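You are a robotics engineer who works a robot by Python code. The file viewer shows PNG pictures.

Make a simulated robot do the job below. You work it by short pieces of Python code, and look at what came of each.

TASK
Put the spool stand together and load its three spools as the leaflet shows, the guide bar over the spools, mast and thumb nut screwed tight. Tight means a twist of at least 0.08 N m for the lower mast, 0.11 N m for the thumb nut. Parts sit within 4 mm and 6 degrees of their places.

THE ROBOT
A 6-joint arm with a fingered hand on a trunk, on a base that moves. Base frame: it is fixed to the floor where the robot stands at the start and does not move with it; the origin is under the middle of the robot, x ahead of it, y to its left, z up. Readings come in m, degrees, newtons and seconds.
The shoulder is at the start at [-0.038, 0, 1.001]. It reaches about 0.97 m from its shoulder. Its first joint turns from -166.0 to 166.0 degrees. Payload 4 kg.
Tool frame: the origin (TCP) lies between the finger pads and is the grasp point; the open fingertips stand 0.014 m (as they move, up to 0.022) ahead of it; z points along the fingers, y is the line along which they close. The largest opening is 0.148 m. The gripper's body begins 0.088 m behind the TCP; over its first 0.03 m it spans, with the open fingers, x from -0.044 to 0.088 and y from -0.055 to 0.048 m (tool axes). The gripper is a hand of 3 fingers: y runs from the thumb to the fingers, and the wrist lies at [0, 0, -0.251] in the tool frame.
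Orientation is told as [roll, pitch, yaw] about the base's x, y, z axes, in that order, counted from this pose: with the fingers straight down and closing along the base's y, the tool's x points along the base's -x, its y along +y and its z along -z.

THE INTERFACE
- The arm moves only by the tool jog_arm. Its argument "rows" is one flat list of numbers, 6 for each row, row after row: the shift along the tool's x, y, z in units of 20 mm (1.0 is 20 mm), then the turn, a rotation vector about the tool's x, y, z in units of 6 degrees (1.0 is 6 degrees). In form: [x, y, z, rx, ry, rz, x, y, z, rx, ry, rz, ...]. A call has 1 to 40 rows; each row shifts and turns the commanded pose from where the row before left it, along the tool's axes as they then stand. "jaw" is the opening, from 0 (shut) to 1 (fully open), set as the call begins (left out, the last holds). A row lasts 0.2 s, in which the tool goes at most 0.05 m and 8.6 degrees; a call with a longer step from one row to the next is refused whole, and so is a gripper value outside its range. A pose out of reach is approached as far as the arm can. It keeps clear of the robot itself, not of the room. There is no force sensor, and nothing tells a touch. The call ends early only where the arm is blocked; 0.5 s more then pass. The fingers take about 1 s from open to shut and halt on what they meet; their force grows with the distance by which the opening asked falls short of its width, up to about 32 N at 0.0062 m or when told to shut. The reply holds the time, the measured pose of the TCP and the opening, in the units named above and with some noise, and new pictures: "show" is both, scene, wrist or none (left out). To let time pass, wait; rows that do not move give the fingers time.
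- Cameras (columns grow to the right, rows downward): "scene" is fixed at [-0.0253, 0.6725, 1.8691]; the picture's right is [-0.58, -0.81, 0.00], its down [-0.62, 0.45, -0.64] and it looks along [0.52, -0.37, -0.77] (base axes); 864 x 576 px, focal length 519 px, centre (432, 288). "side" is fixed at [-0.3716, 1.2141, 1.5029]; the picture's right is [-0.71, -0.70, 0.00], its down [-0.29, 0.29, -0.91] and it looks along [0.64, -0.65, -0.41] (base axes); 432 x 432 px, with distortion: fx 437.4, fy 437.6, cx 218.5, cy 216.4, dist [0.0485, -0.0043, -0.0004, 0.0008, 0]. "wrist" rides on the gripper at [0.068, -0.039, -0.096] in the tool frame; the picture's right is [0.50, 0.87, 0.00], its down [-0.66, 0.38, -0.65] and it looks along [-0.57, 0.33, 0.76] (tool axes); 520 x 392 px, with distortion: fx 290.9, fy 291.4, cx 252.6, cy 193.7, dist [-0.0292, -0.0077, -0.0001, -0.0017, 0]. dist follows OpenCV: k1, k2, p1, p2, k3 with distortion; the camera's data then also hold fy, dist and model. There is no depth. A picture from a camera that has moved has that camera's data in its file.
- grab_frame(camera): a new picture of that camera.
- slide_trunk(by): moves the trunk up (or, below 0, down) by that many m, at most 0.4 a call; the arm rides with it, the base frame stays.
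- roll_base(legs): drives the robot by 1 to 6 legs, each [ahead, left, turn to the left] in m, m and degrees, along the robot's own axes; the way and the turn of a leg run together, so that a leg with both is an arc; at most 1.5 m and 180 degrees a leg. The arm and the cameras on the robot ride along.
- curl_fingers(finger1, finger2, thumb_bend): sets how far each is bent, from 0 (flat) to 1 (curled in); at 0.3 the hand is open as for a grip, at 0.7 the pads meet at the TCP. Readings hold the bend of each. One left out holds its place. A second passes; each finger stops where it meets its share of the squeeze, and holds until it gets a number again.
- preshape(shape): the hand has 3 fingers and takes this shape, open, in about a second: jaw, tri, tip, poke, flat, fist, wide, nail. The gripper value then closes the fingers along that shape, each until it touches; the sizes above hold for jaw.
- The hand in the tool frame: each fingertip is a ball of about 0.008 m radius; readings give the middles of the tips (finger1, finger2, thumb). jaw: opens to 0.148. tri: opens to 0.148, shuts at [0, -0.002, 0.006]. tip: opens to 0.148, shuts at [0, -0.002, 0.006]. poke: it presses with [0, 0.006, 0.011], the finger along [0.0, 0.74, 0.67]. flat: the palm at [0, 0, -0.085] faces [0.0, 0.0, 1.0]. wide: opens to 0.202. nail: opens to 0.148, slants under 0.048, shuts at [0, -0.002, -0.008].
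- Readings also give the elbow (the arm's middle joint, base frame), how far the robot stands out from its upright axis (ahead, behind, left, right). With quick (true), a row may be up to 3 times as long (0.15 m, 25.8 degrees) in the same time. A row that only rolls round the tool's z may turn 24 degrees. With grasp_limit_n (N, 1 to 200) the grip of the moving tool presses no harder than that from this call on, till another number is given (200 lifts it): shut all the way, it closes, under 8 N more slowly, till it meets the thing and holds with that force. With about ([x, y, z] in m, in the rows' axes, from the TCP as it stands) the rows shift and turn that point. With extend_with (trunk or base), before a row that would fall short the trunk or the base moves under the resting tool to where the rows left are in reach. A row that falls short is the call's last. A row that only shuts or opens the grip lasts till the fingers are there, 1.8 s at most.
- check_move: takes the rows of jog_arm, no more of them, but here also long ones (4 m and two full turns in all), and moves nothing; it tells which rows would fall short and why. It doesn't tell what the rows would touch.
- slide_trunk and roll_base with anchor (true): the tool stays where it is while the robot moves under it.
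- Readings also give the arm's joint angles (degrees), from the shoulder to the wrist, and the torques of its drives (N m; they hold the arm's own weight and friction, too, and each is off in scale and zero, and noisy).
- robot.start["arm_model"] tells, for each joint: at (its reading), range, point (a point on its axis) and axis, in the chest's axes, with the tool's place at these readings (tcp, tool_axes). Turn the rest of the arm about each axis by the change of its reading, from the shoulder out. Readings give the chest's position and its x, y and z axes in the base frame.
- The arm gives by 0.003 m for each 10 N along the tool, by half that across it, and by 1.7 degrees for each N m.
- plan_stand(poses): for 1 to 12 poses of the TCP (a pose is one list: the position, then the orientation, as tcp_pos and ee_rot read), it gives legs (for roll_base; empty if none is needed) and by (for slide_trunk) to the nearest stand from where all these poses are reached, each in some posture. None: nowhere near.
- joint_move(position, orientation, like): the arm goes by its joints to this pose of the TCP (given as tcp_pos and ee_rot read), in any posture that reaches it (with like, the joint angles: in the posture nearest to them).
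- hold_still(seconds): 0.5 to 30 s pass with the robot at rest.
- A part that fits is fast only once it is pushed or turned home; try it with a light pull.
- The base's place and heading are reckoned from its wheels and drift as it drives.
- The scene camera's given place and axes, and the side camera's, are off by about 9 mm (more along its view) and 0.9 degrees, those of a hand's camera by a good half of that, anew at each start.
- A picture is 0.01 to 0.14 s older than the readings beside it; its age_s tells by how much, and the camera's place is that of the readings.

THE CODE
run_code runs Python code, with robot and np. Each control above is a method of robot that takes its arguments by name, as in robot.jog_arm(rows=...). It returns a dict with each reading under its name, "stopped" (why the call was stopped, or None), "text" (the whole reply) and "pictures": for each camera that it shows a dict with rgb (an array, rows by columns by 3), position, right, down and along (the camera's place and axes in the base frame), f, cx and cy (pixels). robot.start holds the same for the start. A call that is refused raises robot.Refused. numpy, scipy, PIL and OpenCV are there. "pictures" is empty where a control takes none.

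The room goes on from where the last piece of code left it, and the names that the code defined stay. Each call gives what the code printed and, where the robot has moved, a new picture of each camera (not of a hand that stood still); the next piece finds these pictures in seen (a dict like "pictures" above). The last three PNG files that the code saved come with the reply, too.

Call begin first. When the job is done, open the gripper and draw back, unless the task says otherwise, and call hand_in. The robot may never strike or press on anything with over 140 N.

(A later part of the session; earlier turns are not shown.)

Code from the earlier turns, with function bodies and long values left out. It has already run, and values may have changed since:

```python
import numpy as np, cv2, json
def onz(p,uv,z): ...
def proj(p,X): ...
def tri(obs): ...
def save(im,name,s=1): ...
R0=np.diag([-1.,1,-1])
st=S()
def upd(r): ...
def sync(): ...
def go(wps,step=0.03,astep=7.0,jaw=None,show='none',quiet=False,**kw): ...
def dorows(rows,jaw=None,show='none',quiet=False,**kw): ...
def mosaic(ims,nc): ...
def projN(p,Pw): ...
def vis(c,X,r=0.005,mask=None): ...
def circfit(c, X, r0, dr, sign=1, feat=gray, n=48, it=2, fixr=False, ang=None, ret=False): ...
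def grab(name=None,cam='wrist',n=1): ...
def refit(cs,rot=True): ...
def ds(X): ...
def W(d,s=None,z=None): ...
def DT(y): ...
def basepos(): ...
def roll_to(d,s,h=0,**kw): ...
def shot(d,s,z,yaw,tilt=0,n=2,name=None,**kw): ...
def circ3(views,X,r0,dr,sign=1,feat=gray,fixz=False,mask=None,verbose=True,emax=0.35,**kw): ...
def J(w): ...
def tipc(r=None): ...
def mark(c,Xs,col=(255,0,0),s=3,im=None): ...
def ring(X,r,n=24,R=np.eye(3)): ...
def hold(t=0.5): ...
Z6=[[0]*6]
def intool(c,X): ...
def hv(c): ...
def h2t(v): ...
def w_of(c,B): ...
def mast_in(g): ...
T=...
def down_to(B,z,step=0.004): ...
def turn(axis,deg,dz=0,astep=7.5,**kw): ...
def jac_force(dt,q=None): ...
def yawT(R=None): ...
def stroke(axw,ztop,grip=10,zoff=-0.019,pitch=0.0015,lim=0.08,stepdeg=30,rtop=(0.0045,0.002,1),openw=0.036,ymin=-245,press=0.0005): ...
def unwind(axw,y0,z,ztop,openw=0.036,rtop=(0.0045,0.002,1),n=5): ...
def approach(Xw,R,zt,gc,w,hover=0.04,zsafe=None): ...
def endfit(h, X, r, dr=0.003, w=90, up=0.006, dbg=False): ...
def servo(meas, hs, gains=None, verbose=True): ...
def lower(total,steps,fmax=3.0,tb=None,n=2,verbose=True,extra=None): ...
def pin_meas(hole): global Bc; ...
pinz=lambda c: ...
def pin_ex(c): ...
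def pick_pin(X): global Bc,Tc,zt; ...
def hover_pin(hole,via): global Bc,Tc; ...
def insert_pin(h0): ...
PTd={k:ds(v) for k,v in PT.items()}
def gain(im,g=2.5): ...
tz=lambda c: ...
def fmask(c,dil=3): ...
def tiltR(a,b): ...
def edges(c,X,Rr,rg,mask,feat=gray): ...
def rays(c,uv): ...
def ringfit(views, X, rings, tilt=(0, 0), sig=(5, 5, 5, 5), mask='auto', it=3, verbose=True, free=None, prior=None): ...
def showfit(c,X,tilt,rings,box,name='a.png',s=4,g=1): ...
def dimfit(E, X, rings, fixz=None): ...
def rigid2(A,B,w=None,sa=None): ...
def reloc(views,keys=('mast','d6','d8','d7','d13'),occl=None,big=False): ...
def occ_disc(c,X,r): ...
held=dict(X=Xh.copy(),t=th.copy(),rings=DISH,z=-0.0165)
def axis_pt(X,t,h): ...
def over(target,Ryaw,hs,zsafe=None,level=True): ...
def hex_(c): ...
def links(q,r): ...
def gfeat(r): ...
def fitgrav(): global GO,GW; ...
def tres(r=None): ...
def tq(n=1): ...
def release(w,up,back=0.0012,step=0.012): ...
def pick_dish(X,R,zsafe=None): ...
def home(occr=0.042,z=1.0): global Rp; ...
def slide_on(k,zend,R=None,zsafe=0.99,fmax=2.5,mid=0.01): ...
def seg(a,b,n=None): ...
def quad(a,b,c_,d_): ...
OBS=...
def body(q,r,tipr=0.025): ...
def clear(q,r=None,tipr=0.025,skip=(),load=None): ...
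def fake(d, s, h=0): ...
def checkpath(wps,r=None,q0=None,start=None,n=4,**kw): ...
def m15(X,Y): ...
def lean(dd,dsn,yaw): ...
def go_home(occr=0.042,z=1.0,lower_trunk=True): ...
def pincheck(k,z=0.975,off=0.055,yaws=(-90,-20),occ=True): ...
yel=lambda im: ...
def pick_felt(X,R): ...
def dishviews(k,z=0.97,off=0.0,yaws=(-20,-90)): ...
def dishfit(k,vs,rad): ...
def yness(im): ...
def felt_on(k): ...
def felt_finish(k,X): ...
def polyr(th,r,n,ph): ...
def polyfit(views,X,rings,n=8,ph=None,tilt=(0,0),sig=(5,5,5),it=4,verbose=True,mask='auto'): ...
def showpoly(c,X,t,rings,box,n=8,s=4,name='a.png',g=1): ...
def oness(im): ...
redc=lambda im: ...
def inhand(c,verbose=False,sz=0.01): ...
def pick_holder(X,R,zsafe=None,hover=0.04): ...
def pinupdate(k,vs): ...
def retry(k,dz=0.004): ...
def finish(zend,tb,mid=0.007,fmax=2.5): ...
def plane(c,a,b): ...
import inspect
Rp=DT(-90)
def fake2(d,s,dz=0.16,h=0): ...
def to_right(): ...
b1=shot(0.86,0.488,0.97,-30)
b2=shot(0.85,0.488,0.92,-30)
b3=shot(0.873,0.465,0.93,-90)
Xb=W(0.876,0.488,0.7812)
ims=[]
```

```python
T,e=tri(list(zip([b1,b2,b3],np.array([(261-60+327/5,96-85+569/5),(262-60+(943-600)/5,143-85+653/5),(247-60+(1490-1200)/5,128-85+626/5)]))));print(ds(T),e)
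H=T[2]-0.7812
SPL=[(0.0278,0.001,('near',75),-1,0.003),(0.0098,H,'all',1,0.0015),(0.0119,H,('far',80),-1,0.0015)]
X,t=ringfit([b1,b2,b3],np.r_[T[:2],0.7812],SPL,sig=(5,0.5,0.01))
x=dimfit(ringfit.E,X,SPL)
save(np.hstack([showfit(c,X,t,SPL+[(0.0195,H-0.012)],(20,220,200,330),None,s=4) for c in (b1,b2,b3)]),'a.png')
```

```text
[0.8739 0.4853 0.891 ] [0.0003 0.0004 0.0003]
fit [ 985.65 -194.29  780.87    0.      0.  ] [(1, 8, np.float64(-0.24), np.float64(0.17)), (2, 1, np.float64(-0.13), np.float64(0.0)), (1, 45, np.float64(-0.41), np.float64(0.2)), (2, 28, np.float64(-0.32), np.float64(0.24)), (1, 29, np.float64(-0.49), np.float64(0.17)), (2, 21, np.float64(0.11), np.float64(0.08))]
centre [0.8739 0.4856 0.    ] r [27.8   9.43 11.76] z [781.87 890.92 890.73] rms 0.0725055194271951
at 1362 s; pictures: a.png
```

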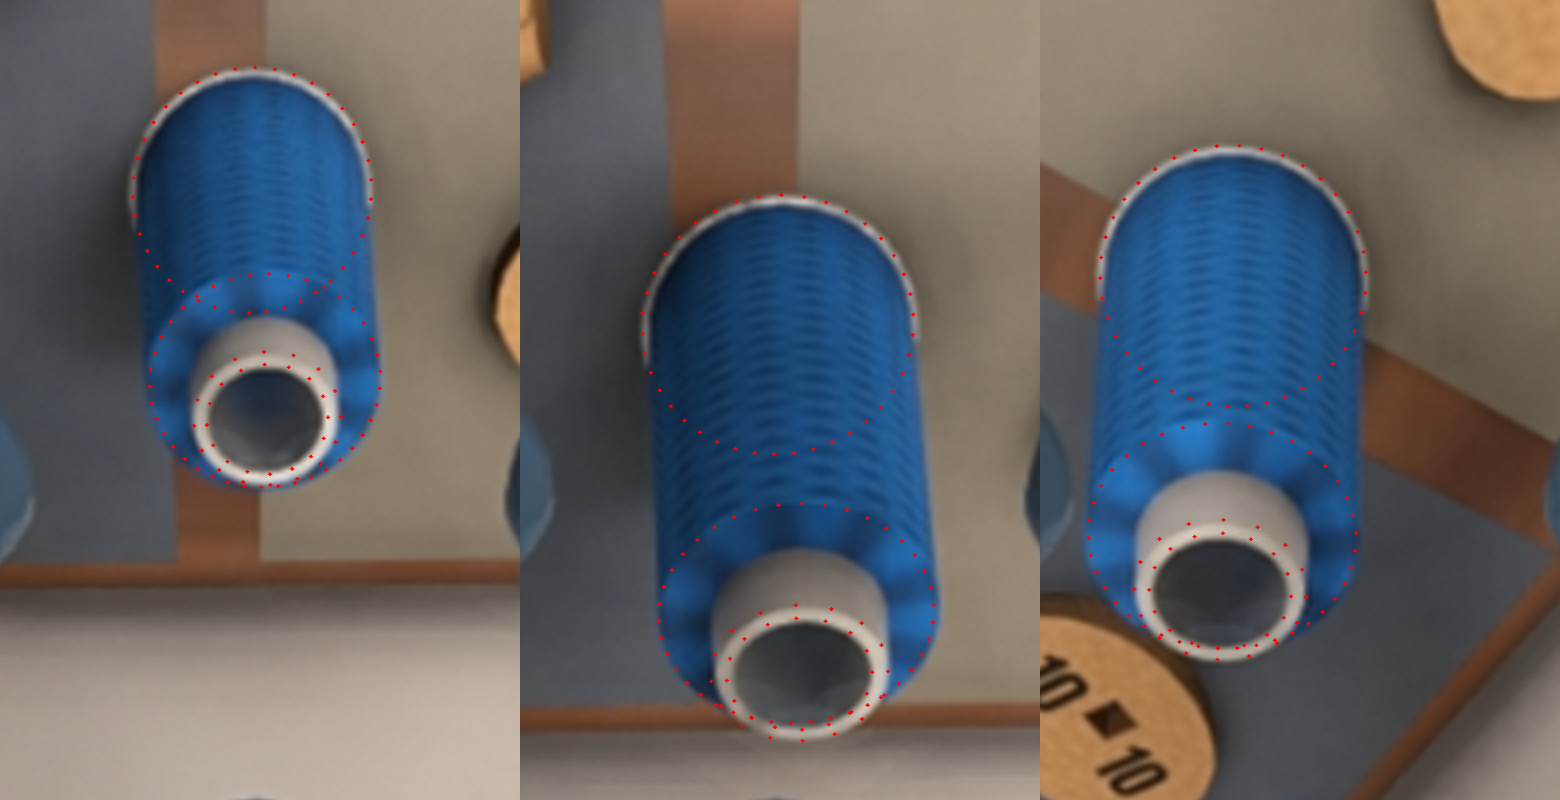

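```python
H=0.110
SPL=[(0.0278,0.001,('near',60),-1,0.003),(0.0095,H,'all',1,0.0015),(0.0118,H,('far',80),-1,0.0015)]
Xb=np.r_[X[:2],0.7812]
Rb=DT(-60)
c=approach(Xb,Rb,0.7812+0.082,[0,0.0015,0],0.064,hover=0.06)
Xd,t=ringfit(c,Xb,SPL,sig=(4,0.3,0.01),mask=None);e=intool(c,Xd+[0,0,0.076])-[0,0.0015,0];print('in tool',e*1e3)
showfit(c,Xd,t,SPL,(40,330,160,370),s=3);
```

```text
approach err [-0.09  0.18 -0.5 ]
fit [ 985.93 -193.73  780.56    0.      0.  ] [(0, 40, np.float64(0.02), np.float64(0.16)), (1, 48, np.float64(-0.09), np.float64(0.1)), (2, 33, np.float64(-0.12), np.float64(0.29))]
in tool [-0.0101  0.5421  6.1335]
at 1366 s; pictures: scene, wrist, side, a.png
```

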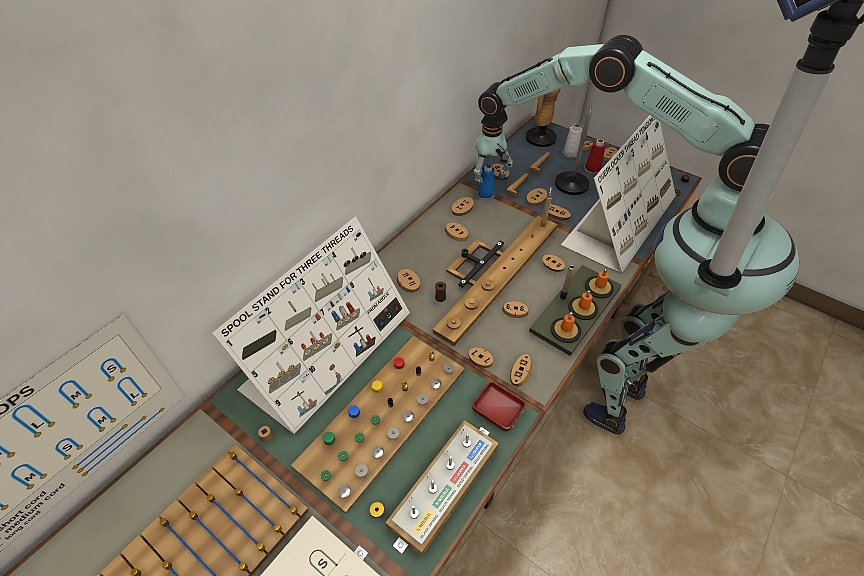

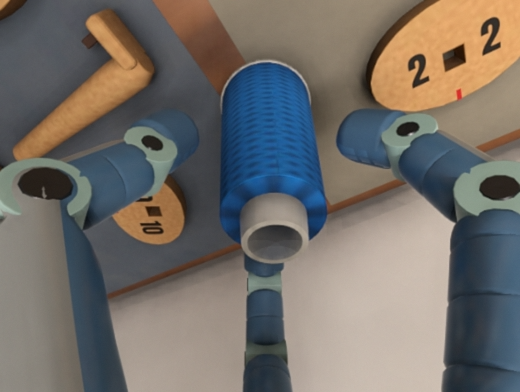

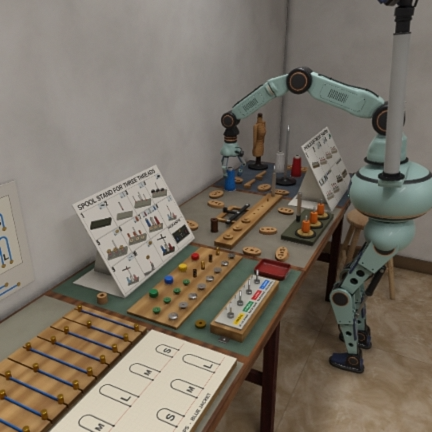

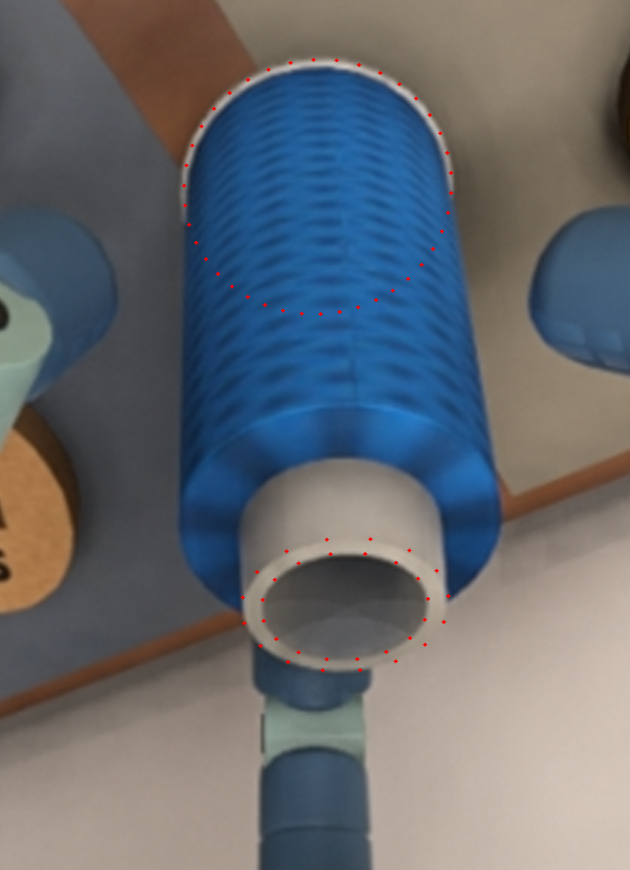

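```python
def inhand(c,verbose=False,sz=0.01):
    X0=held['X'].copy();X0[2]=held['z'];mk=held.get('mask','auto')
    if held.get('poly'): X,t=polyfit(hv(c),X0,held['rings'],tilt=held['t'],sig=(5,sz,5),verbose=verbose)
    else: X,t=ringfit(hv(c),X0,held['rings'],tilt=held['t'],sig=(5,sz,5),verbose=verbose,mask=mk)
    held['X']=X;held['t']=t;return X,t
SPL=SPL[:2]
def grip_spool(Xd):
    dorows(Z6*4,jaw=0.0,grasp_limit_n=15,quiet=True);g0=grab(n=2);print(st.r['opening'],tipc())
    B=R0.T@intool(g0,Xd);print('B',B)
    held.update(X=B.copy(),t=np.zeros(2),rings=SPL,z=B[2],poly=False,mask=None);inhand(g0,True,1)
    go((st.cp+[0,0,0.02],st.cR),step=0.004,quiet=True);hold(1);g1=grab(n=2);inhand(g1,True,2);print(st.r['opening'])
    showfit(hv(g1),held['X'],held['t'],SPL,(40,330,160,370),s=3)
grip_spool(Xd)
```

```text
0.0372 (array([-0.0009,  0.0011,  0.0056]), np.float64(0.02669916807763208))
B [-0.0003  0.0017 -0.0825]
fit [  1.28   1.84 -82.36   0.3    0.33] [(0, 40, np.float64(0.02), np.float64(0.13)), (1, 48, np.float64(-0.01), np.float64(0.05))]
fit [  0.63   2.06 -81.9    0.59   0.03] [(0, 40, np.float64(0.01), np.float64(0.12)), (1, 48, np.float64(-0.0), np.float64(0.04))]
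0.0373
at 1370 s; pictures: scene, wrist, side, a.png
```

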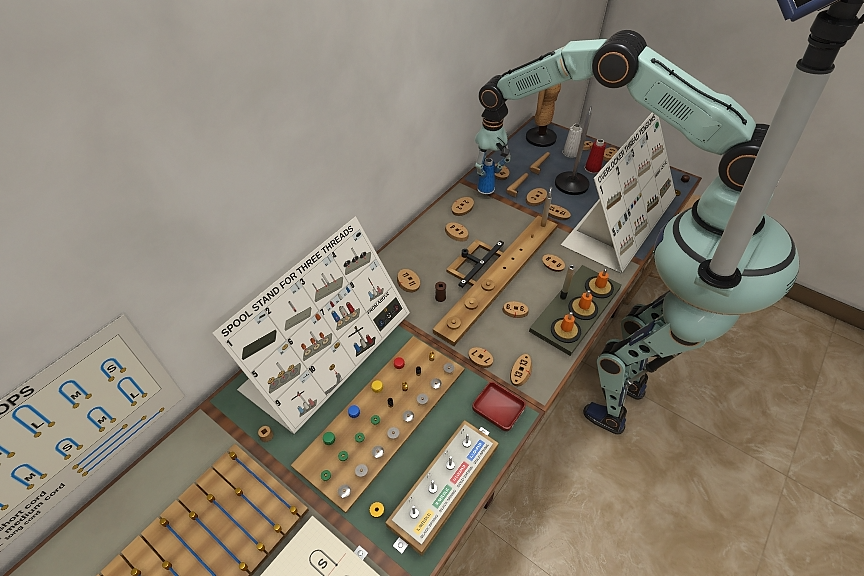

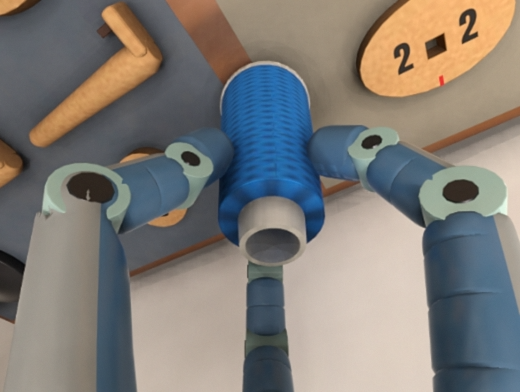

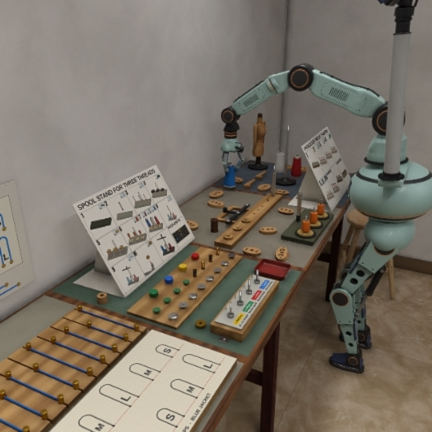

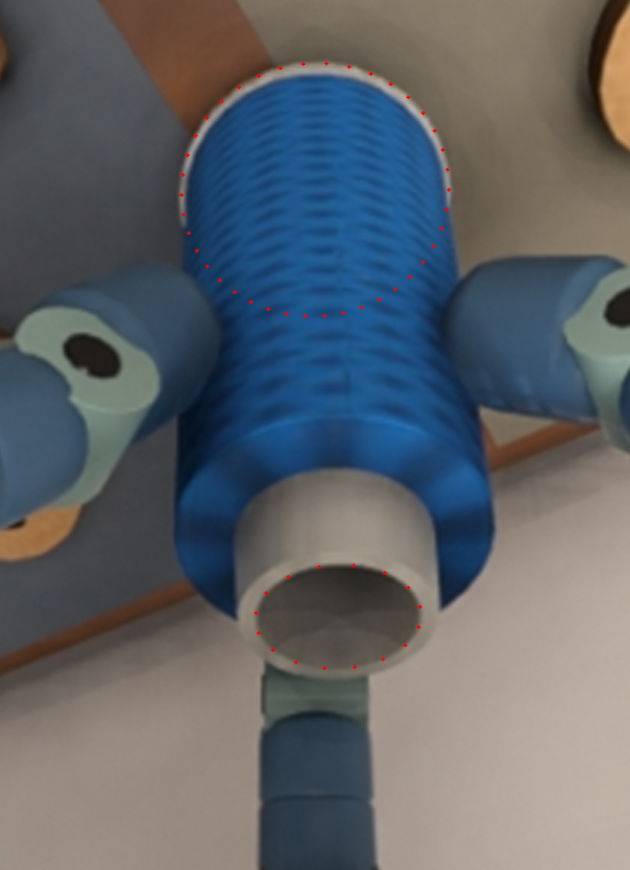

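```python
def occ_hull(c,rings_):
    h=hv(c);Rr=tiltR(*np.radians(held['t']))
    P_=np.vstack([ring(held['X']+Rr@[0,0,z],r,24,Rr) for r,z in rings_]);uv=projN(h,P_).astype(np.int32)
    m=np.zeros((392,520),'u1');cv2.fillConvexPoly(m,cv2.convexHull(uv),1);return cv2.dilate(m,np.ones((7,7),'u1'))
def home2(z=1.05,hull=((0.028,0),(0.020,0.098),(0.012,0.11)),lower_trunk=True):
    d,s=basepos()[0]
    if d>0.16: roll_to(0.12,s)
    roll_to(0.10,0.22);print(np.round(ds(st.p),3))
    if lower_trunk:
        r=upd(robot.slide_trunk(by=-0.16));sync();print(r['stopped'],r['trunk travel left (down, up)'],ds(st.p))
    rv=[shot(0.55,0.25,z,-30),shot(0.50,0.20,z,-90),shot(0.49,0.16,z,-75),shot(0.52,0.26,z,-10),shot(0.47,0.17,z,-100)]
    refit(rv);oc=occ_hull(rv[0],hull) if hull else None
    reloc(rv,occl=oc);return rv
LOADS=(np.c_[np.zeros((8,2)),np.linspace(0,0.075,8)],0.028)
del OBS['blue']
wp=[(W(0.86,0.488,1.0),Rb),(W(0.76,0.50,1.21),DT(-90)),(W(0.59,0.544,1.21),DT(-90))]
checkpath(wp,start=(st.cp,st.cR),load=LOADS)
go(wp,step=0.02,quiet=True)
rv=home2()
save(mosaic(rv) if False else np.hstack([rv[0]['rgb'],rv[1]['rgb'],rv[2]['rgb']]),'a.png')
```

```text
[0.86  0.488 1.   ] [ -6.  45.   0.  66.  -1.  64. -23.] [(56, 'wrist', 'wall'), (134, 'cam', 'umast'), (172, 'upper', 'leaf2')]
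[0.76 0.5  1.21] [-7. 20.  0. 75. -1. 80.  7.] [(90, 'wrist', 'wall'), (169, 'load', 'umast'), (205, 'finger', 'pole')]
[0.59  0.544 1.21 ] [ -3.  -7.   0. 111.  -0.  71.   3.] [(78, 'load', 'leaf2'), (162, 'load', 'pole'), (189, 'load', 'umast')]
base (array([0.1204, 0.5615]), np.float64(0.11818296455530586)) None ['robot x, y, heading: [0.2929, -0.5003, 18.2]', 'stands out: [0.403, 0.26, 0.345, 0.26]']
base (array([0.1021, 0.2147]), np.float64(0.11818296455530586)) None ['robot x, y, heading: [0.1678, -0.1763, 18.2]', 'stands out: [0.403, 0.26, 0.346, 0.26]']
[0.454 0.202 1.209]
None [-0.147, 0.169] [0.4532 0.2027 1.0499]
refit [ 1.267  -0.0272 -0.2679] [ 0.1    -0.3952 -0.0852]
reloc [-0.35  1.13  0.07] ['d6', 'd8', 'mast', 'mast', 'd6', 'd6', 'd8', 'd7', 'd6'] 
reloc [ 0. -0.  0.] ['d6', 'd8', 'mast', 'mast', 'd6', 'd6', 'd8', 'd7', 'd6'] [ 0.4 -0.2  0.2 -0.2  0.5 -0.5 -0.3 -0.2 -0.1  0.3 -0.3  0.1 -0.6  0.  -0.2  0.4  0.9  0.3]
at 1394 s; pictures: scene, wrist, side, a.png
```

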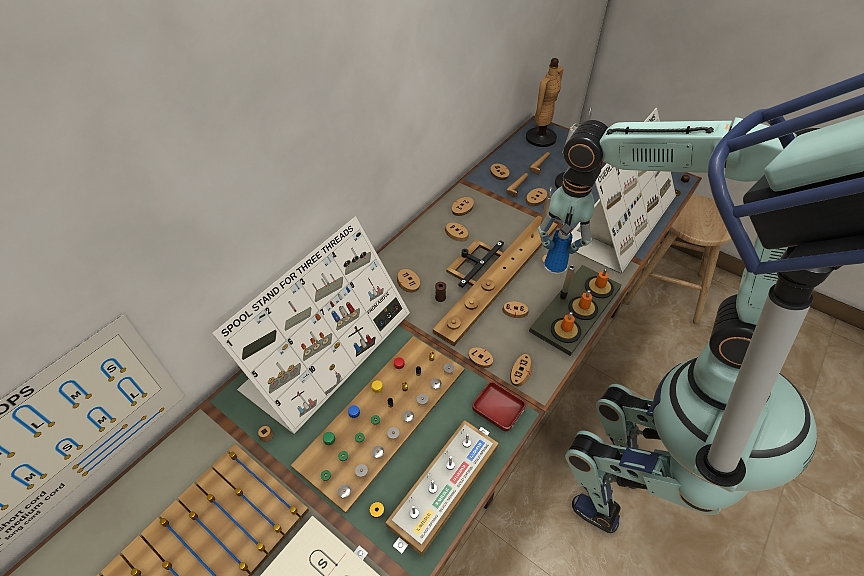

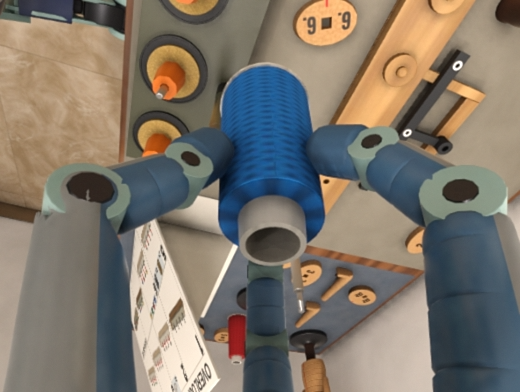

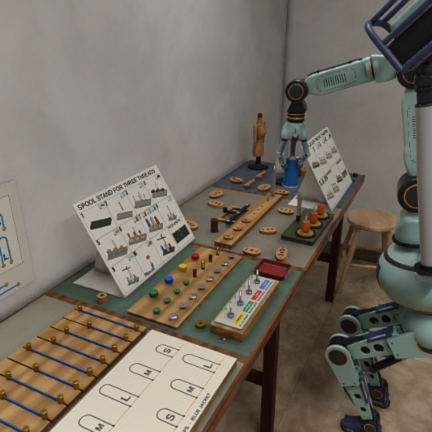

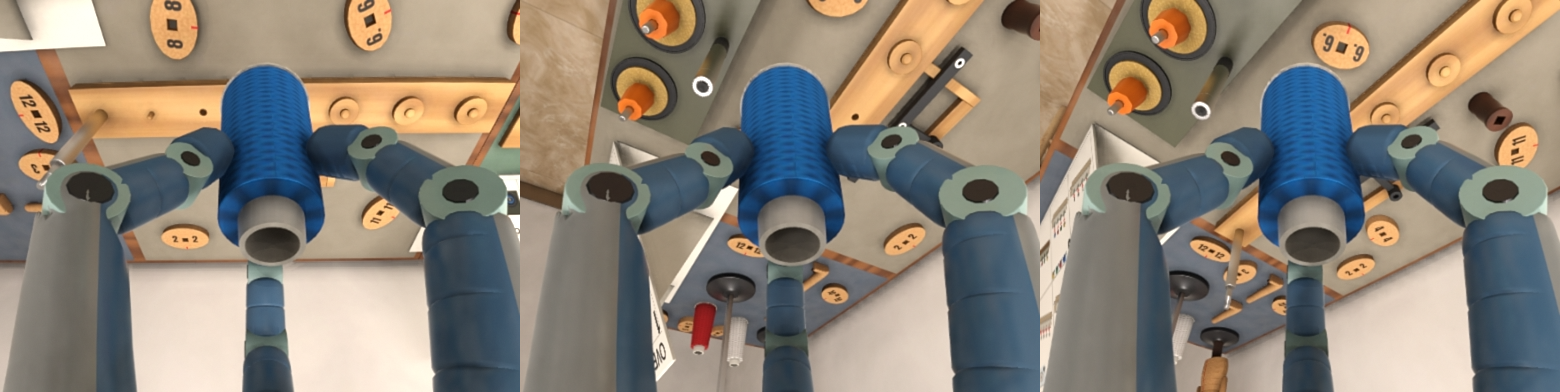

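```python
c=rv[-1]
for k in ('hL','hM','hR'):
    X=W(PTd[k]);
    for c in rv:
        if vis(c,X,0.005,occ_hull(c,((0.028,0),(0.020,0.098)))): print(k,np.round((circfit(c,X,0.003,0.0015,-1,it=3)[0]-X)*1e3,2))
def spool_on(k,fmax=2.5):
    c,Bw,Tw=over(W(PTd[k]),Rp,[0.010,0.004,0.0],zsafe=1.04)
    ex=lambda c:'z %.4f %s %s\n'%(w_of(c,inhand(c)[0])[2],np.round((w_of(c,held['X'])-W(PTd[k]))[:2]*1e3,1),np.round(held['t'],1))
    hit,c,tb=lower(0,[0.006,0.006,0.006]+[0.002]*4+[0.004]*6+[0.002]*14,fmax=fmax,extra=ex)
    return hit,c,tb
hit,c,tb=spool_on('hL')
```

```text
hM [0.13 1.02 0.  ]
hM [0.86 0.85 0.  ]
hM [-0.09  0.74  0.  ]
hR [-0.47  0.62  0.  ]
hR [0.09 0.85 0.  ]
hR [1.05 0.17 0.  ]
fit [  1.38   2.39 -82.46   0.26  -0.04] [(0, 39, np.float64(0.02), np.float64(0.23)), (1, 48, np.float64(0.1), np.float64(0.06))]
fit [  1.35   2.42 -82.46   0.23  -0.07] [(0, 40, np.float64(0.0), np.float64(0.23)), (1, 48, np.float64(0.1), np.float64(0.06))]
diff [ -0.49  -0.62 -12.23] | diff [ 0.43  0.12 -9.29] | diff [-0.57  0.65 -4.81] | final diff [-0.46  0.42  0.68]
6.0/5.5 [-1.4 -0.2  0.3] z 0.8664 [0.1 0.4] [ 0.2 -0.1]
 | 12.0/11.6 [-0.6 -0.1  0.8] z 0.8603 [ 0.4 -0. ] [ 0.3 -0.1]
 | 18.0/16.9 [ 0.1 -0.2  0.2] z 0.8551 [0.4 0.6] [ 0.3 -0.1]
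 | 20.0/20.0 [-0.1 -0.4 -0.1] z 0.8519 [0.3 0.5] [ 0.2 -0.1]
 | 22.0/21.4 [-0.4  0.9  0.3] z 0.8505 [ 0.3 -0.2] [ 0.2 -0.1]
 | 24.0/24.0 [-0.3 -0.6  0.3] z 0.8480 [0.5 0. ] [ 0.2 -0.1]
 | 26.0/25.9 [-1.   0.1 -0.3] z 0.8460 [-0.2 -0. ] [ 0.2 -0.1]
 | 30.0/29.6 [-1.3 -0.3  0.3] z 0.8423 [ 0.9 -0.2] [ 0.2 -0.1]
 | 34.0/34.0 [-0.  -0.2 -0.2] z 0.8379 [ 0.5 -0.9] [ 0.2 -0.1]
 | 38.0/38.0 [ 0.4  1.3 -0.3] z 0.8340 [ 0.2 -0.8] [ 0.2 -0.1]
 | 42.0/42.0 [-0.5 -0.5 -0.5] z 0.8299 [ 0.9 -0.6] [ 0.2 -0.1]
 | 46.0/46.4 [-0.5 -0.2  0.1] z 0.8255 [ 0.7 -0.5] [ 0.2 -0.1]
 | 50.0/50.0 [-0.4 -0.3 -0.5] z 0.8219 [ 0.4 -0.4] [ 0.2 -0.1]
 | 52.0/52.0 [ 0.3  0.1 -0.6] z 0.8199 [ 0.7 -1. ] [ 0.2 -0.1]
 | 54.0/54.2 [ 0.3  0.3 -0.6] z 0.8178 [0.9 0.1] [ 0.2 -0.1]
 | 56.0/56.9 [0.3 0.  0. ] z 0.8151 [ 0.7 -0.3] [ 0.2 -0.1]
 | 58.0/57.9 [-1.1  0.9 -0.3] z 0.8140 [ 2.1 -0.5] [ 0.2 -0.1]
 | 60.0/60.6 [-0.2  0.1  0.2] z 0.8114 [ 1.6 -0.8] [ 0.1 -0.1]
 | 62.0/62.5 [-0.5 -0.  -0.5] z 0.8095 [ 1.8 -0.9] [ 0.1 -0.2]
 | 64.0/63.8 [ 0.2  0.1 -1.8] z 0.8081 [ 0.8 -0.2] [ 0.4 -0.1]
 | 66.0/64.4 [-0.7  0.1 -5.1] z 0.8076 [0.4 0.1] [0.8 0.5]
 | CONTACT
at 1429 s; pictures: scene, wrist, side
```

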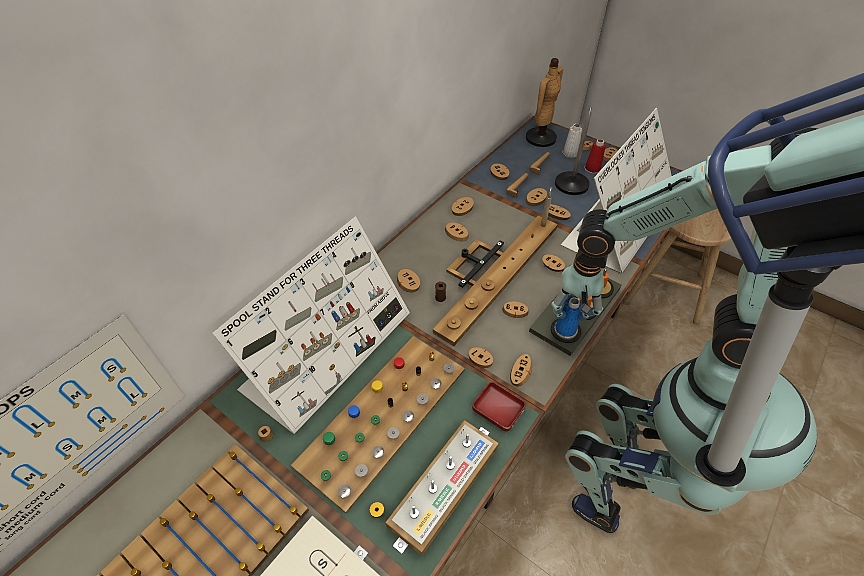

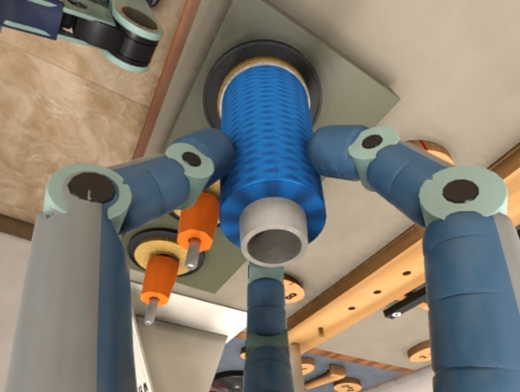

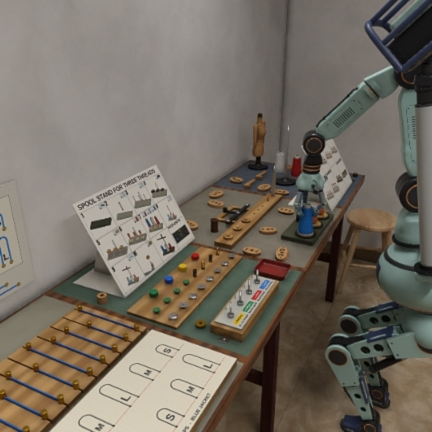

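```python
release(0.060,1.03,back=0.002)
o=shot(0.42,0.16,1.0,-60);X,t=ringfit(o,W(PTd['hL'][0],PTd['hL'][1],0.8076),SPL,sig=(4,0.5,3),mask=None);print(ds(X),t)
OBS['blue']=(np.c_[np.full(12,0.395),np.full(12,0.145),np.linspace(0.82,0.905,12)],0.025)
to_right()
dorows(Z6*4,jaw=J(0.060),quiet=True)
wp=[(W(0.66,0.80,1.19),DT(-90)),(W(0.665,0.82,0.99),DT(-90)),(W(0.663,0.827,0.863),DT(-90))]
checkpath(wp,start=(st.cp,st.cR),skip=('red',),n=8,tipr=0.032)
for yaw in (-60,-75,-90,0,30):
    print(yaw,end=' ');checkpath([(W(0.663,0.827,0.863),DT(yaw))],start=(W(0.663,0.827,1.2),DT(yaw)),q0=[30,20,0,80,0,70,-60-yaw],skip=('red',),n=10,tipr=0.032)
```

```text
fit [421.72 -17.93 806.99   2.09   0.23] [(1, 48, np.float64(-0.06), np.float64(0.05))]
[0.3926 0.1439 0.807 ] [2.0916 0.2341]
None [-0.307, 0.009] [0.448 0.209 1.188]
base (array([0.1185, 0.5663]), np.float64(-0.15848231443230176)) None ['robot x, y, heading: [0.2929, -0.5047, 18.0]', 'stands out: [0.398, 0.26, 0.345, 0.26]']
base (array([0.2321, 0.5621]), np.float64(0.34151768556769824)) None ['robot x, y, heading: [0.3995, -0.4653, 18.5]', 'stands out: [0.399, 0.26, 0.344, 0.26]']
[0.584 0.55  1.188]
[0.66 0.8  1.19] [ 30.  15.   0.  87.   3.  74. -31.] [(108, 'finger', 'pole'), (144, 'finger', 'leaf2'), (263, 'finger', 'formhead')]
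[0.665 0.82  0.99 ] [ 31.  29.   0. 100.   4.  47. -33.] [(49, 'finger', 'pole'), (65, 'finger', 'leaf2'), (151, 'finger', 'white')]
[0.663 0.827 0.863] [ 31.  43.   0. 101.   5.  32. -35.] [(40, 'cam', 'pole'), (56, 'cam', 'leaf2'), (86, 'finger', 'white')]
-60 [0.663 0.827 0.863] [ 31.  43.   0. 101.   5.  32. -65.] [(12, 'cam', 'leaf2'), (53, 'finger', 'pole'), (63, 'finger', 'white')]
-75 [0.663 0.827 0.863] [ 31.  43.   0. 101.   5.  32. -50.] [(29, 'cam', 'leaf2'), (54, 'finger', 'pole'), (66, 'finger', 'white')]
-90 [0.663 0.827 0.863] [ 31.  43.   0. 101.   5.  32. -35.] [(43, 'cam', 'pole'), (50, 'finger', 'white'), (60, 'finger', 'polebase')]
0 [0.663 0.827 0.863] [  31.   43.    0.  101.    5.   32. -125.] [(20, 'cam', 'leaf2'), (68, 'palm', 'pole'), (74, 'finger', 'white')]
30 [0.663 0.827 0.863] [  31.   43.    0.  101.    5.   32. -155.] [(50, 'finger', 'white'), (60, 'finger', 'polebase'), (60, 'finger', 'pole')]
at 1445 s; pictures: scene, wrist, side
```

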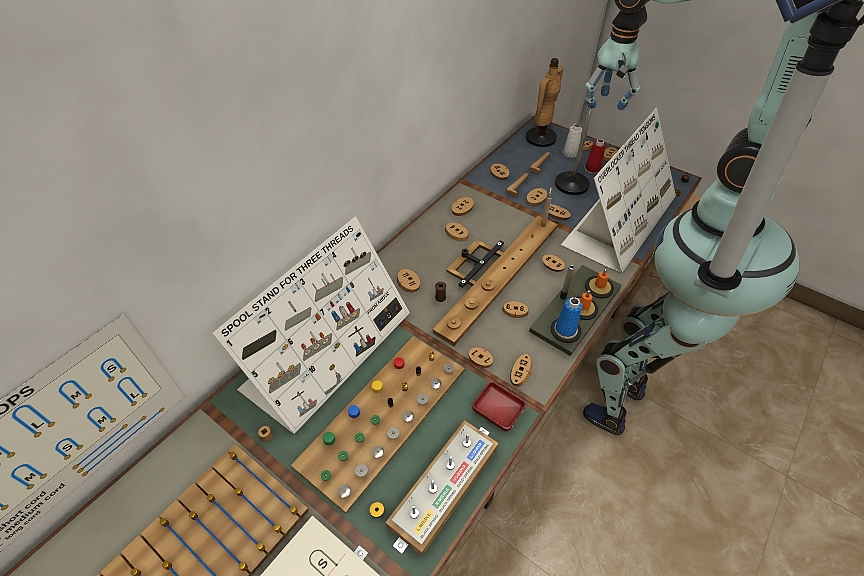

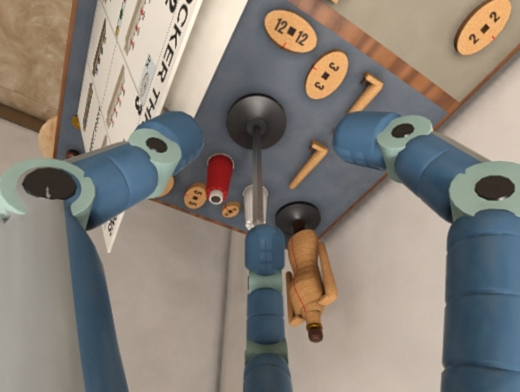

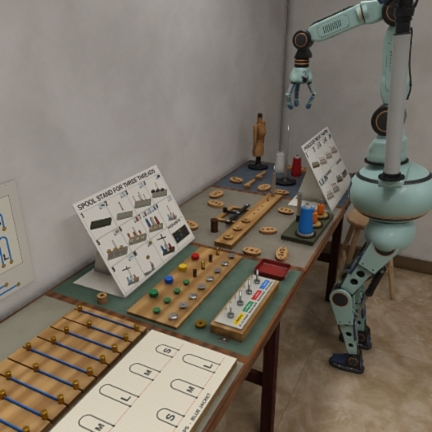

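```python
for yaw in (-30,30,-90,-150):
    print(yaw);checkpath([(W(0.42,0.96,1.19),DT(yaw)),(W(0.39,0.955,0.88),DT(yaw))],start=(st.cp,st.cR),n=8,tipr=0.032)
```

```text
-30
[0.42 0.96 1.19] [  67.    9.    0.   98.    5.   71. -128.] [(124, 'finger', 'leaf2'), (155, 'finger', 'pole'), (263, 'finger', 'umast')]
[0.39  0.955 0.88 ] [  67.   36.    0.  119.   12.   24. -137.] [(79, 'finger', 'leaf2'), (223, 'finger', 'red'), (296, 'finger', 'polebase')]
30
  REACH! [0.42 0.96 1.19] [  67.    9.    0.   98.    5.   71. -188.] 2.297420439804902e-14
[0.42 0.96 1.19] [  67.    9.    0.   98.    5.   71. -188.] [(124, 'finger', 'leaf2'), (155, 'finger', 'pole'), (263, 'finger', 'umast')]
  REACH! [0.416 0.959 1.151] [  67.   10.    0.  103.    5.   65. -189.] 4.542865853370308e-09
  REACH! [0.413 0.959 1.113] [  67.   12.    0.  108.    5.   58. -189.] 4.202445450459055e-09
  REACH! [0.409 0.958 1.074] [  67.   15.    0.  111.    6.   52. -190.] 3.90210203828385e-09
  REACH! [0.405 0.958 1.035] [  67.   18.    0.  114.    6.   46. -191.] 3.504817676571247e-09
  REACH! [0.401 0.957 0.996] [  67.   22.    0.  116.    7.   40. -192.] 2.952264366257081e-09
  REACH! [0.398 0.956 0.958] [  67.   26.    0.  118.    8.   35. -193.] 3.129592482280859e-09
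  REACH! [0.394 0.956 0.919] [  67.   30.    0.  119.   10.   29. -195.] 5.529186269853656e-09
  REACH! [0.39  0.955 0.88 ] [  67.   36.    0.  119.   12.   24. -197.] 1.491191989035071e-08
[0.39  0.955 0.88 ] [  67.   36.    0.  119.   12.   24. -197.] [(52, 'finger', 'leaf2'), (228, 'finger', 'red'), (285, 'finger', 'polebase')]
-90
[0.42 0.96 1.19] [ 67.   9.   0.  98.   5.  71. -68.] [(124, 'finger', 'leaf2'), (156, 'finger', 'pole'), (263, 'finger', 'umast')]
[0.39  0.955 0.88 ] [ 67.  36.   0. 119.  12.  24. -77.] [(52, 'finger', 'leaf2'), (228, 'finger', 'red'), (285, 'finger', 'polebase')]
-150
[0.42 0.96 1.19] [67.  9.  0. 98.  5. 71. -8.] [(124, 'finger', 'leaf2'), (157, 'finger', 'pole'), (263, 'finger', 'umast')]
[0.39  0.955 0.88 ] [ 67.  36.   0. 119.  12.  24. -17.] [(27, 'cam', 'leaf2'), (205, 'cam', 'red'), (254, 'cam', 'pole')]
at 1445 s; pictures: none, as the robot has not moved
```

```python
wp=[(W(0.42,0.96,1.19),DT(-40)),(W(0.41,0.94,0.92),DT(-30)),(W(0.405,0.93,0.86),DT(-30))]
checkpath(wp,start=(st.cp,st.cR),n=8,tipr=0.032)
go(wp[:2],quiet=True);n1=grab(n=2);go(wp[2:],step=0.02,quiet=True);n2=grab(n=3)
XN=W(0.3885,0.871,0.79);ims=[]
for c in (n1,n2):
    u,v=proj(c,XN).astype(int);print(u,v);u=np.clip(u,45,475);v=np.clip(v,45,347)
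    ims.append(gain(cv2.resize(c['rgb'][v-45:v+45,u-45:u+45],None,fx=8,fy=8,interpolation=cv2.INTER_CUBIC),1))
save(np.hstack(ims),'a.png')
```

```text
[0.42 0.96 1.19] [  67.    9.    0.   98.    5.   71. -118.] [(124, 'finger', 'leaf2'), (155, 'finger', 'pole'), (263, 'finger', 'umast')]
[0.41 0.94 0.92] [  64.   29.    0.  120.   10.   28. -132.] [(69, 'finger', 'leaf2'), (207, 'finger', 'red'), (289, 'finger', 'polebase')]
[0.405 0.93  0.86 ] [  63.   37.    0.  122.   14.   19. -136.] [(45, 'finger', 'leaf2'), (196, 'finger', 'red'), (262, 'finger', 'polebase')]
353 47
364 83
at 1452 s; pictures: scene, wrist, side, a.png
```

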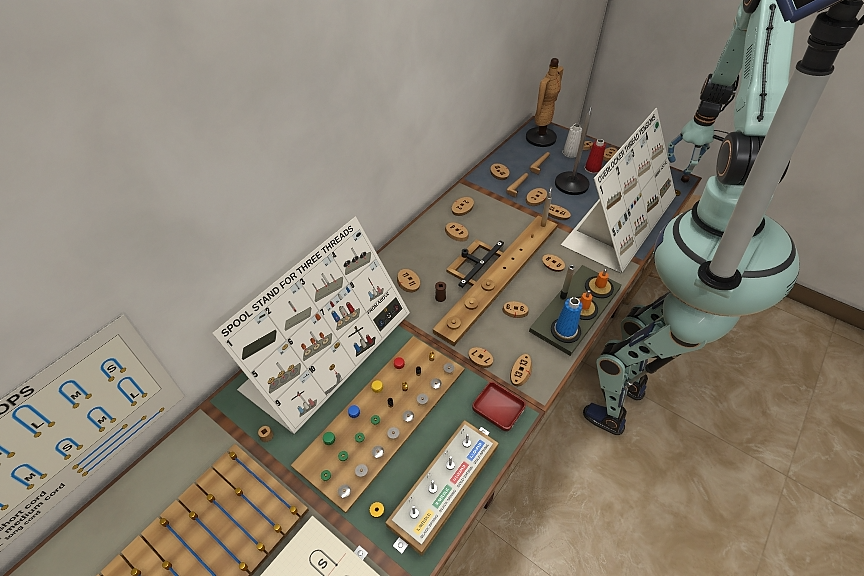

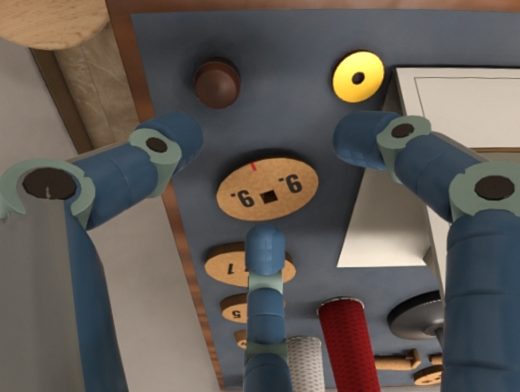

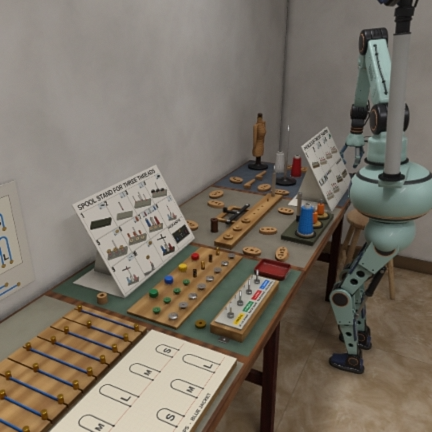

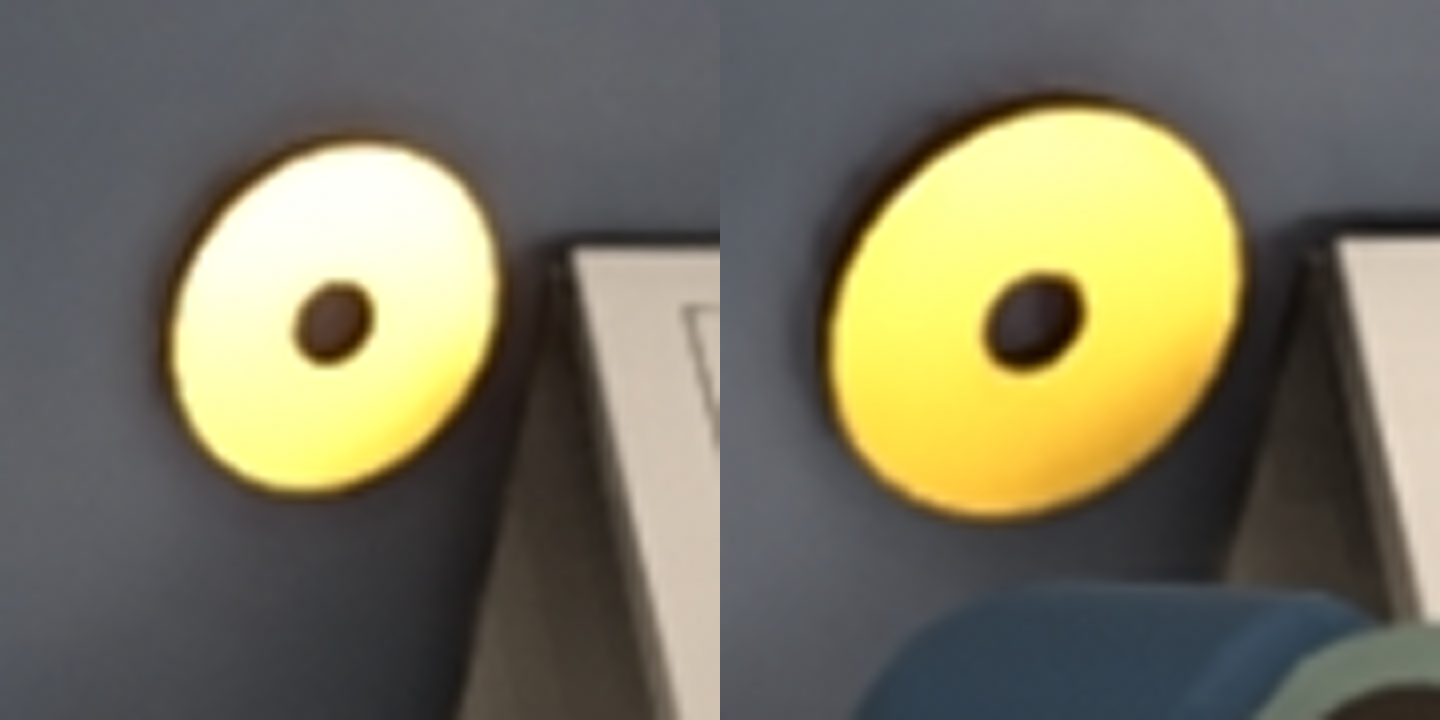

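```python
go([(W(0.41,0.94,0.92),DT(-30)),(W(0.42,0.96,1.17),DT(-60))],quiet=True)
wp=[(W(0.66,0.82,1.17),DT(-90)),(W(0.663,0.827,1.0),DT(-90)),(W(0.663,0.827,0.94),DT(-90))]
checkpath(wp,start=(st.cp,st.cR),n=8,tipr=0.032)
go(wp[:2],step=0.025,quiet=True);r1=grab(n=2);go(wp[2:],step=0.02,quiet=True);r2=grab(n=2)
Xr=W(0.663,0.827,0.7812)
save(np.hstack([mark(c,np.vstack([ring(Xr,0.0278,24),ring(Xr+[0,0,0.11],0.0095,12)]),s=2) for c in (r1,r2)]),'a.png')
```

```text
[0.66 0.82 1.17] [ 32.  17.   0.  88.   3.  71. -33.] [(106, 'finger', 'leaf2'), (210, 'finger', 'pole'), (280, 'finger', 'red')]
[0.663 0.827 1.   ] [ 32.  28.   0.  99.   4.  48. -34.] [(58, 'cam', 'pole'), (62, 'finger', 'leaf2'), (90, 'finger', 'red')]
[0.663 0.827 0.94 ] [ 31.  34.   0. 101.   4.  40. -34.] [(34, 'finger', 'red'), (43, 'cam', 'pole'), (51, 'cam', 'leaf2')]
at 1461 s; pictures: scene, wrist, side
```

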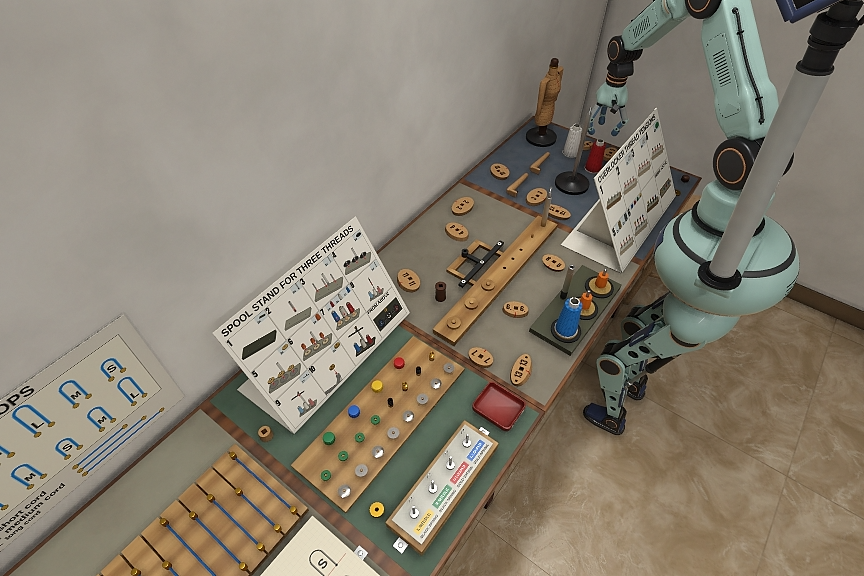

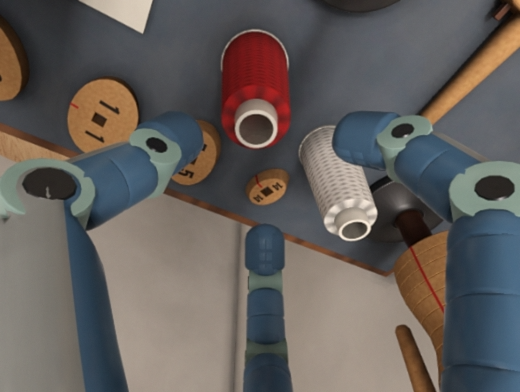

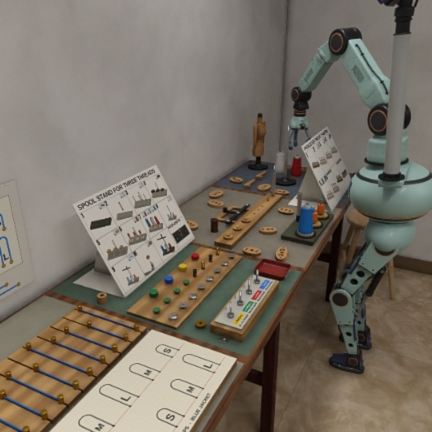

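```python
Xr=onz(r2,np.array([256.,129.]),0.8912);Xr[2]=0.7812;print(ds(Xr))
Xr,t=ringfit([r1,r2],Xr,SPL,sig=(4,0.5,0.01),mask=None);print(ds(Xr))
Xw_=onz(r2,np.array([354.,231.]),0.8912);print('white',ds(Xw_))
Xr[2]=0.7812
checkpath([(np.r_[Xr[:2],0.863],DT(-90))],start=(st.cp,st.cR),skip=('red',),tipr=0.032)
dorows(Z6*4,jaw=J(0.062),quiet=True)
c=approach(Xr,DT(-90),0.7812+0.082,[0,0.0015,0],0.062,hover=0.06)
Xd,t=ringfit(c,Xr,SPL,sig=(4,0.3,0.01),mask=None);e=intool(c,Xd+[0,0,0.076])-[0,0.0015,0];print('in tool',e*1e3)
```

```text
[0.6596 0.8271 0.7812]
fit [ 888.47 -584.32  780.96    0.01   -0.01] [(0, 40, np.float64(-0.14), np.float64(0.16)), (1, 48, np.float64(-0.25), np.float64(0.31)), (0, 40, np.float64(0.34), np.float64(0.09)), (1, 48, np.float64(-0.15), np.float64(0.1))]
[0.6596 0.8276 0.781 ]
white [0.7645 0.8622 0.8912]
[0.66  0.828 0.863] [ 31.  43.   0. 101.   5.  32. -35.] [(44, 'cam', 'pole'), (51, 'cam', 'leaf2'), (67, 'finger', 'white')]
approach err [-0.43  0.5  -0.36]
fit [ 888.57 -584.11  780.71    0.     -0.  ] [(0, 40, np.float64(0.01), np.float64(0.13)), (1, 48, np.float64(-0.11), np.float64(0.04))]
in tool [-0.4847  0.4073  6.1227]
at 1465 s; pictures: scene, wrist, side
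```

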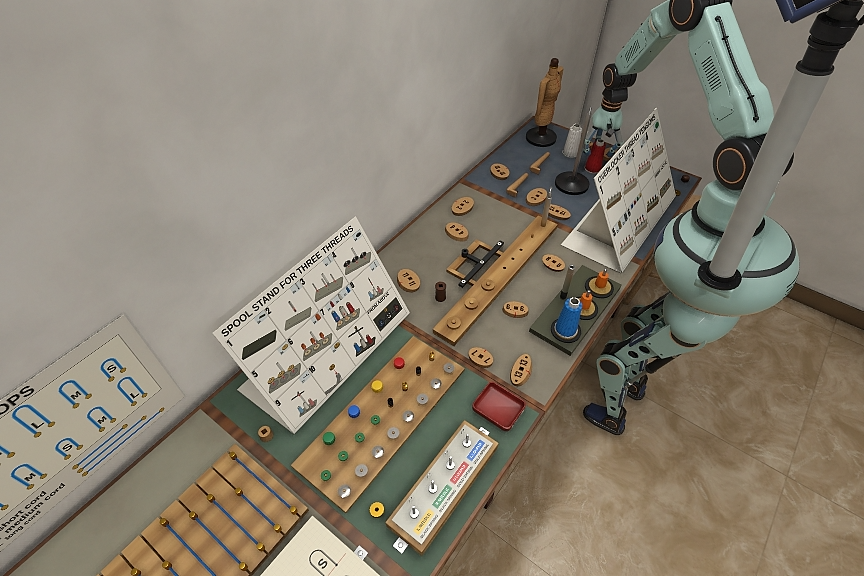

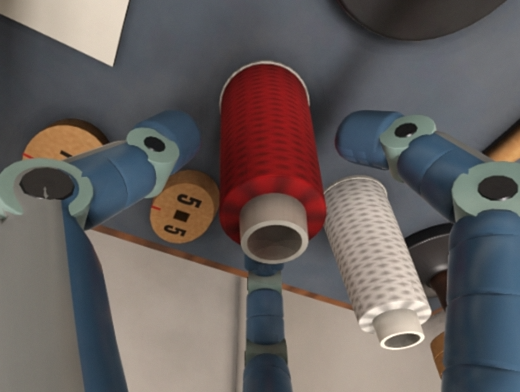

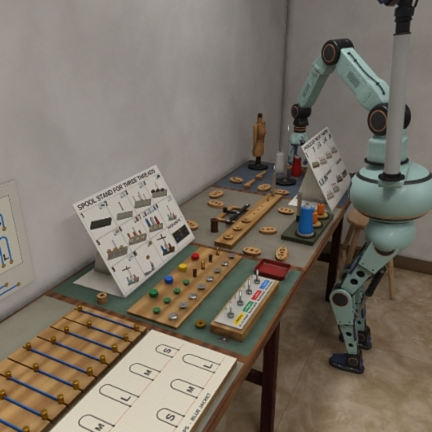

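```python
grip_spool(Xd);del OBS['red']
wp=[(W(0.66,0.828,1.21),DT(-90)),(W(0.59,0.544,1.21),DT(-90))]
checkpath(wp,start=(st.cp,st.cR),load=LOADS,n=8)
go(wp,step=0.02,quiet=True)
rv=home2()
checkpath([(W(0.394,0.329,1.04),Rp),(W(0.394,0.329,0.89),Rp)],start=(st.cp,st.cR),load=LOADS,n=6,tipr=0.031)
for k in ('hM','hR'):
    X=W(PTd[k]);
    for c in rv:
        if vis(c,X,0.005,occ_hull(c,((0.028,0),(0.020,0.098)))|fmask(c)): print(k,np.round((circfit(c,X,0.003,0.0015,-1,it=3)[0]-X)*1e3,2))
```

```text
0.0388 (array([-0.001 ,  0.001 ,  0.0058]), np.float64(0.02654260193173034))
B [ 0.0007  0.0017 -0.082 ]
fit [  1.92   1.33 -82.25   0.     0.13] [(0, 40, np.float64(0.02), np.float64(0.14)), (1, 48, np.float64(-0.02), np.float64(0.03))]
fit [  1.52   1.25 -82.06   0.2    0.21] [(0, 40, np.float64(0.0), np.float64(0.14)), (1, 48, np.float64(-0.01), np.float64(0.05))]
0.0381
[0.66  0.828 1.21 ] [ 33.  17.   0.  82.   3.  78. -34.] [(47, 'cam', 'leaf2'), (47, 'cam', 'pole'), (58, 'load', 'polebase')]
[0.59  0.544 1.21 ] [ -3.  -6.   0. 110.  -0.  71.   3.] [(54, 'load', 'pole'), (105, 'load', 'leaf2'), (261, 'load', 'form')]
base (array([0.1207, 0.5587]), np.float64(0.24151768556769682)) None ['robot x, y, heading: [0.2926, -0.4968, 18.4]', 'stands out: [0.405, 0.26, 0.345, 0.26]']
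base (array([0.0976, 0.2216]), np.float64(-0.05848231443230034)) None ['robot x, y, heading: [0.1656, -0.1837, 18.1]', 'stands out: [0.404, 0.26, 0.346, 0.26]']
[0.455 0.204 1.209]
None [-0.146, 0.17] [0.4554 0.2061 1.0484]
refit [-0.3985  1.2804  0.4857] [-0.4002 -0.0135  0.09  ]
reloc [-2.34 -0.7   0.21] ['d6', 'd8', 'mast', 'mast', 'd6', 'd8', 'd6', 'd8', 'd7', 'd6'] 
reloc [-0.03 -0.   -0.01] ['d6', 'd8', 'mast', 'mast', 'd6', 'd8', 'd6', 'd8', 'd7', 'd6'] [-0.1  0.1 -0.   0.1  0.3 -0.2  0.3 -0.7  0.3 -0.4 -0.2 -1.1 -0.1  0.7 -0.3  0.5 -0.2  1.4  0.1 -0. ]
[0.394 0.329 1.04 ] [ 22. -15.   0. 115.   5.  70. -23.] [(23, 'load', 'mast'), (61, 'load', 'blue'), (156, 'finger', 'leaf2')]
[0.394 0.329 0.89 ] [ 20.  -4.   0. 130.   6.  44. -24.] [(37, 'finger', 'mast'), (46, 'finger', 'leaf2'), (93, 'cam', 'blue')]
hM [0.28 0.7  0.  ]
hM [0.32 1.47 0.  ]
hM [0.3  1.24 0.  ]
hR [-0.51  0.53  0.  ]
hR [-0.57  1.68  0.  ]
at 1494 s; pictures: scene, wrist, side, a.png
```

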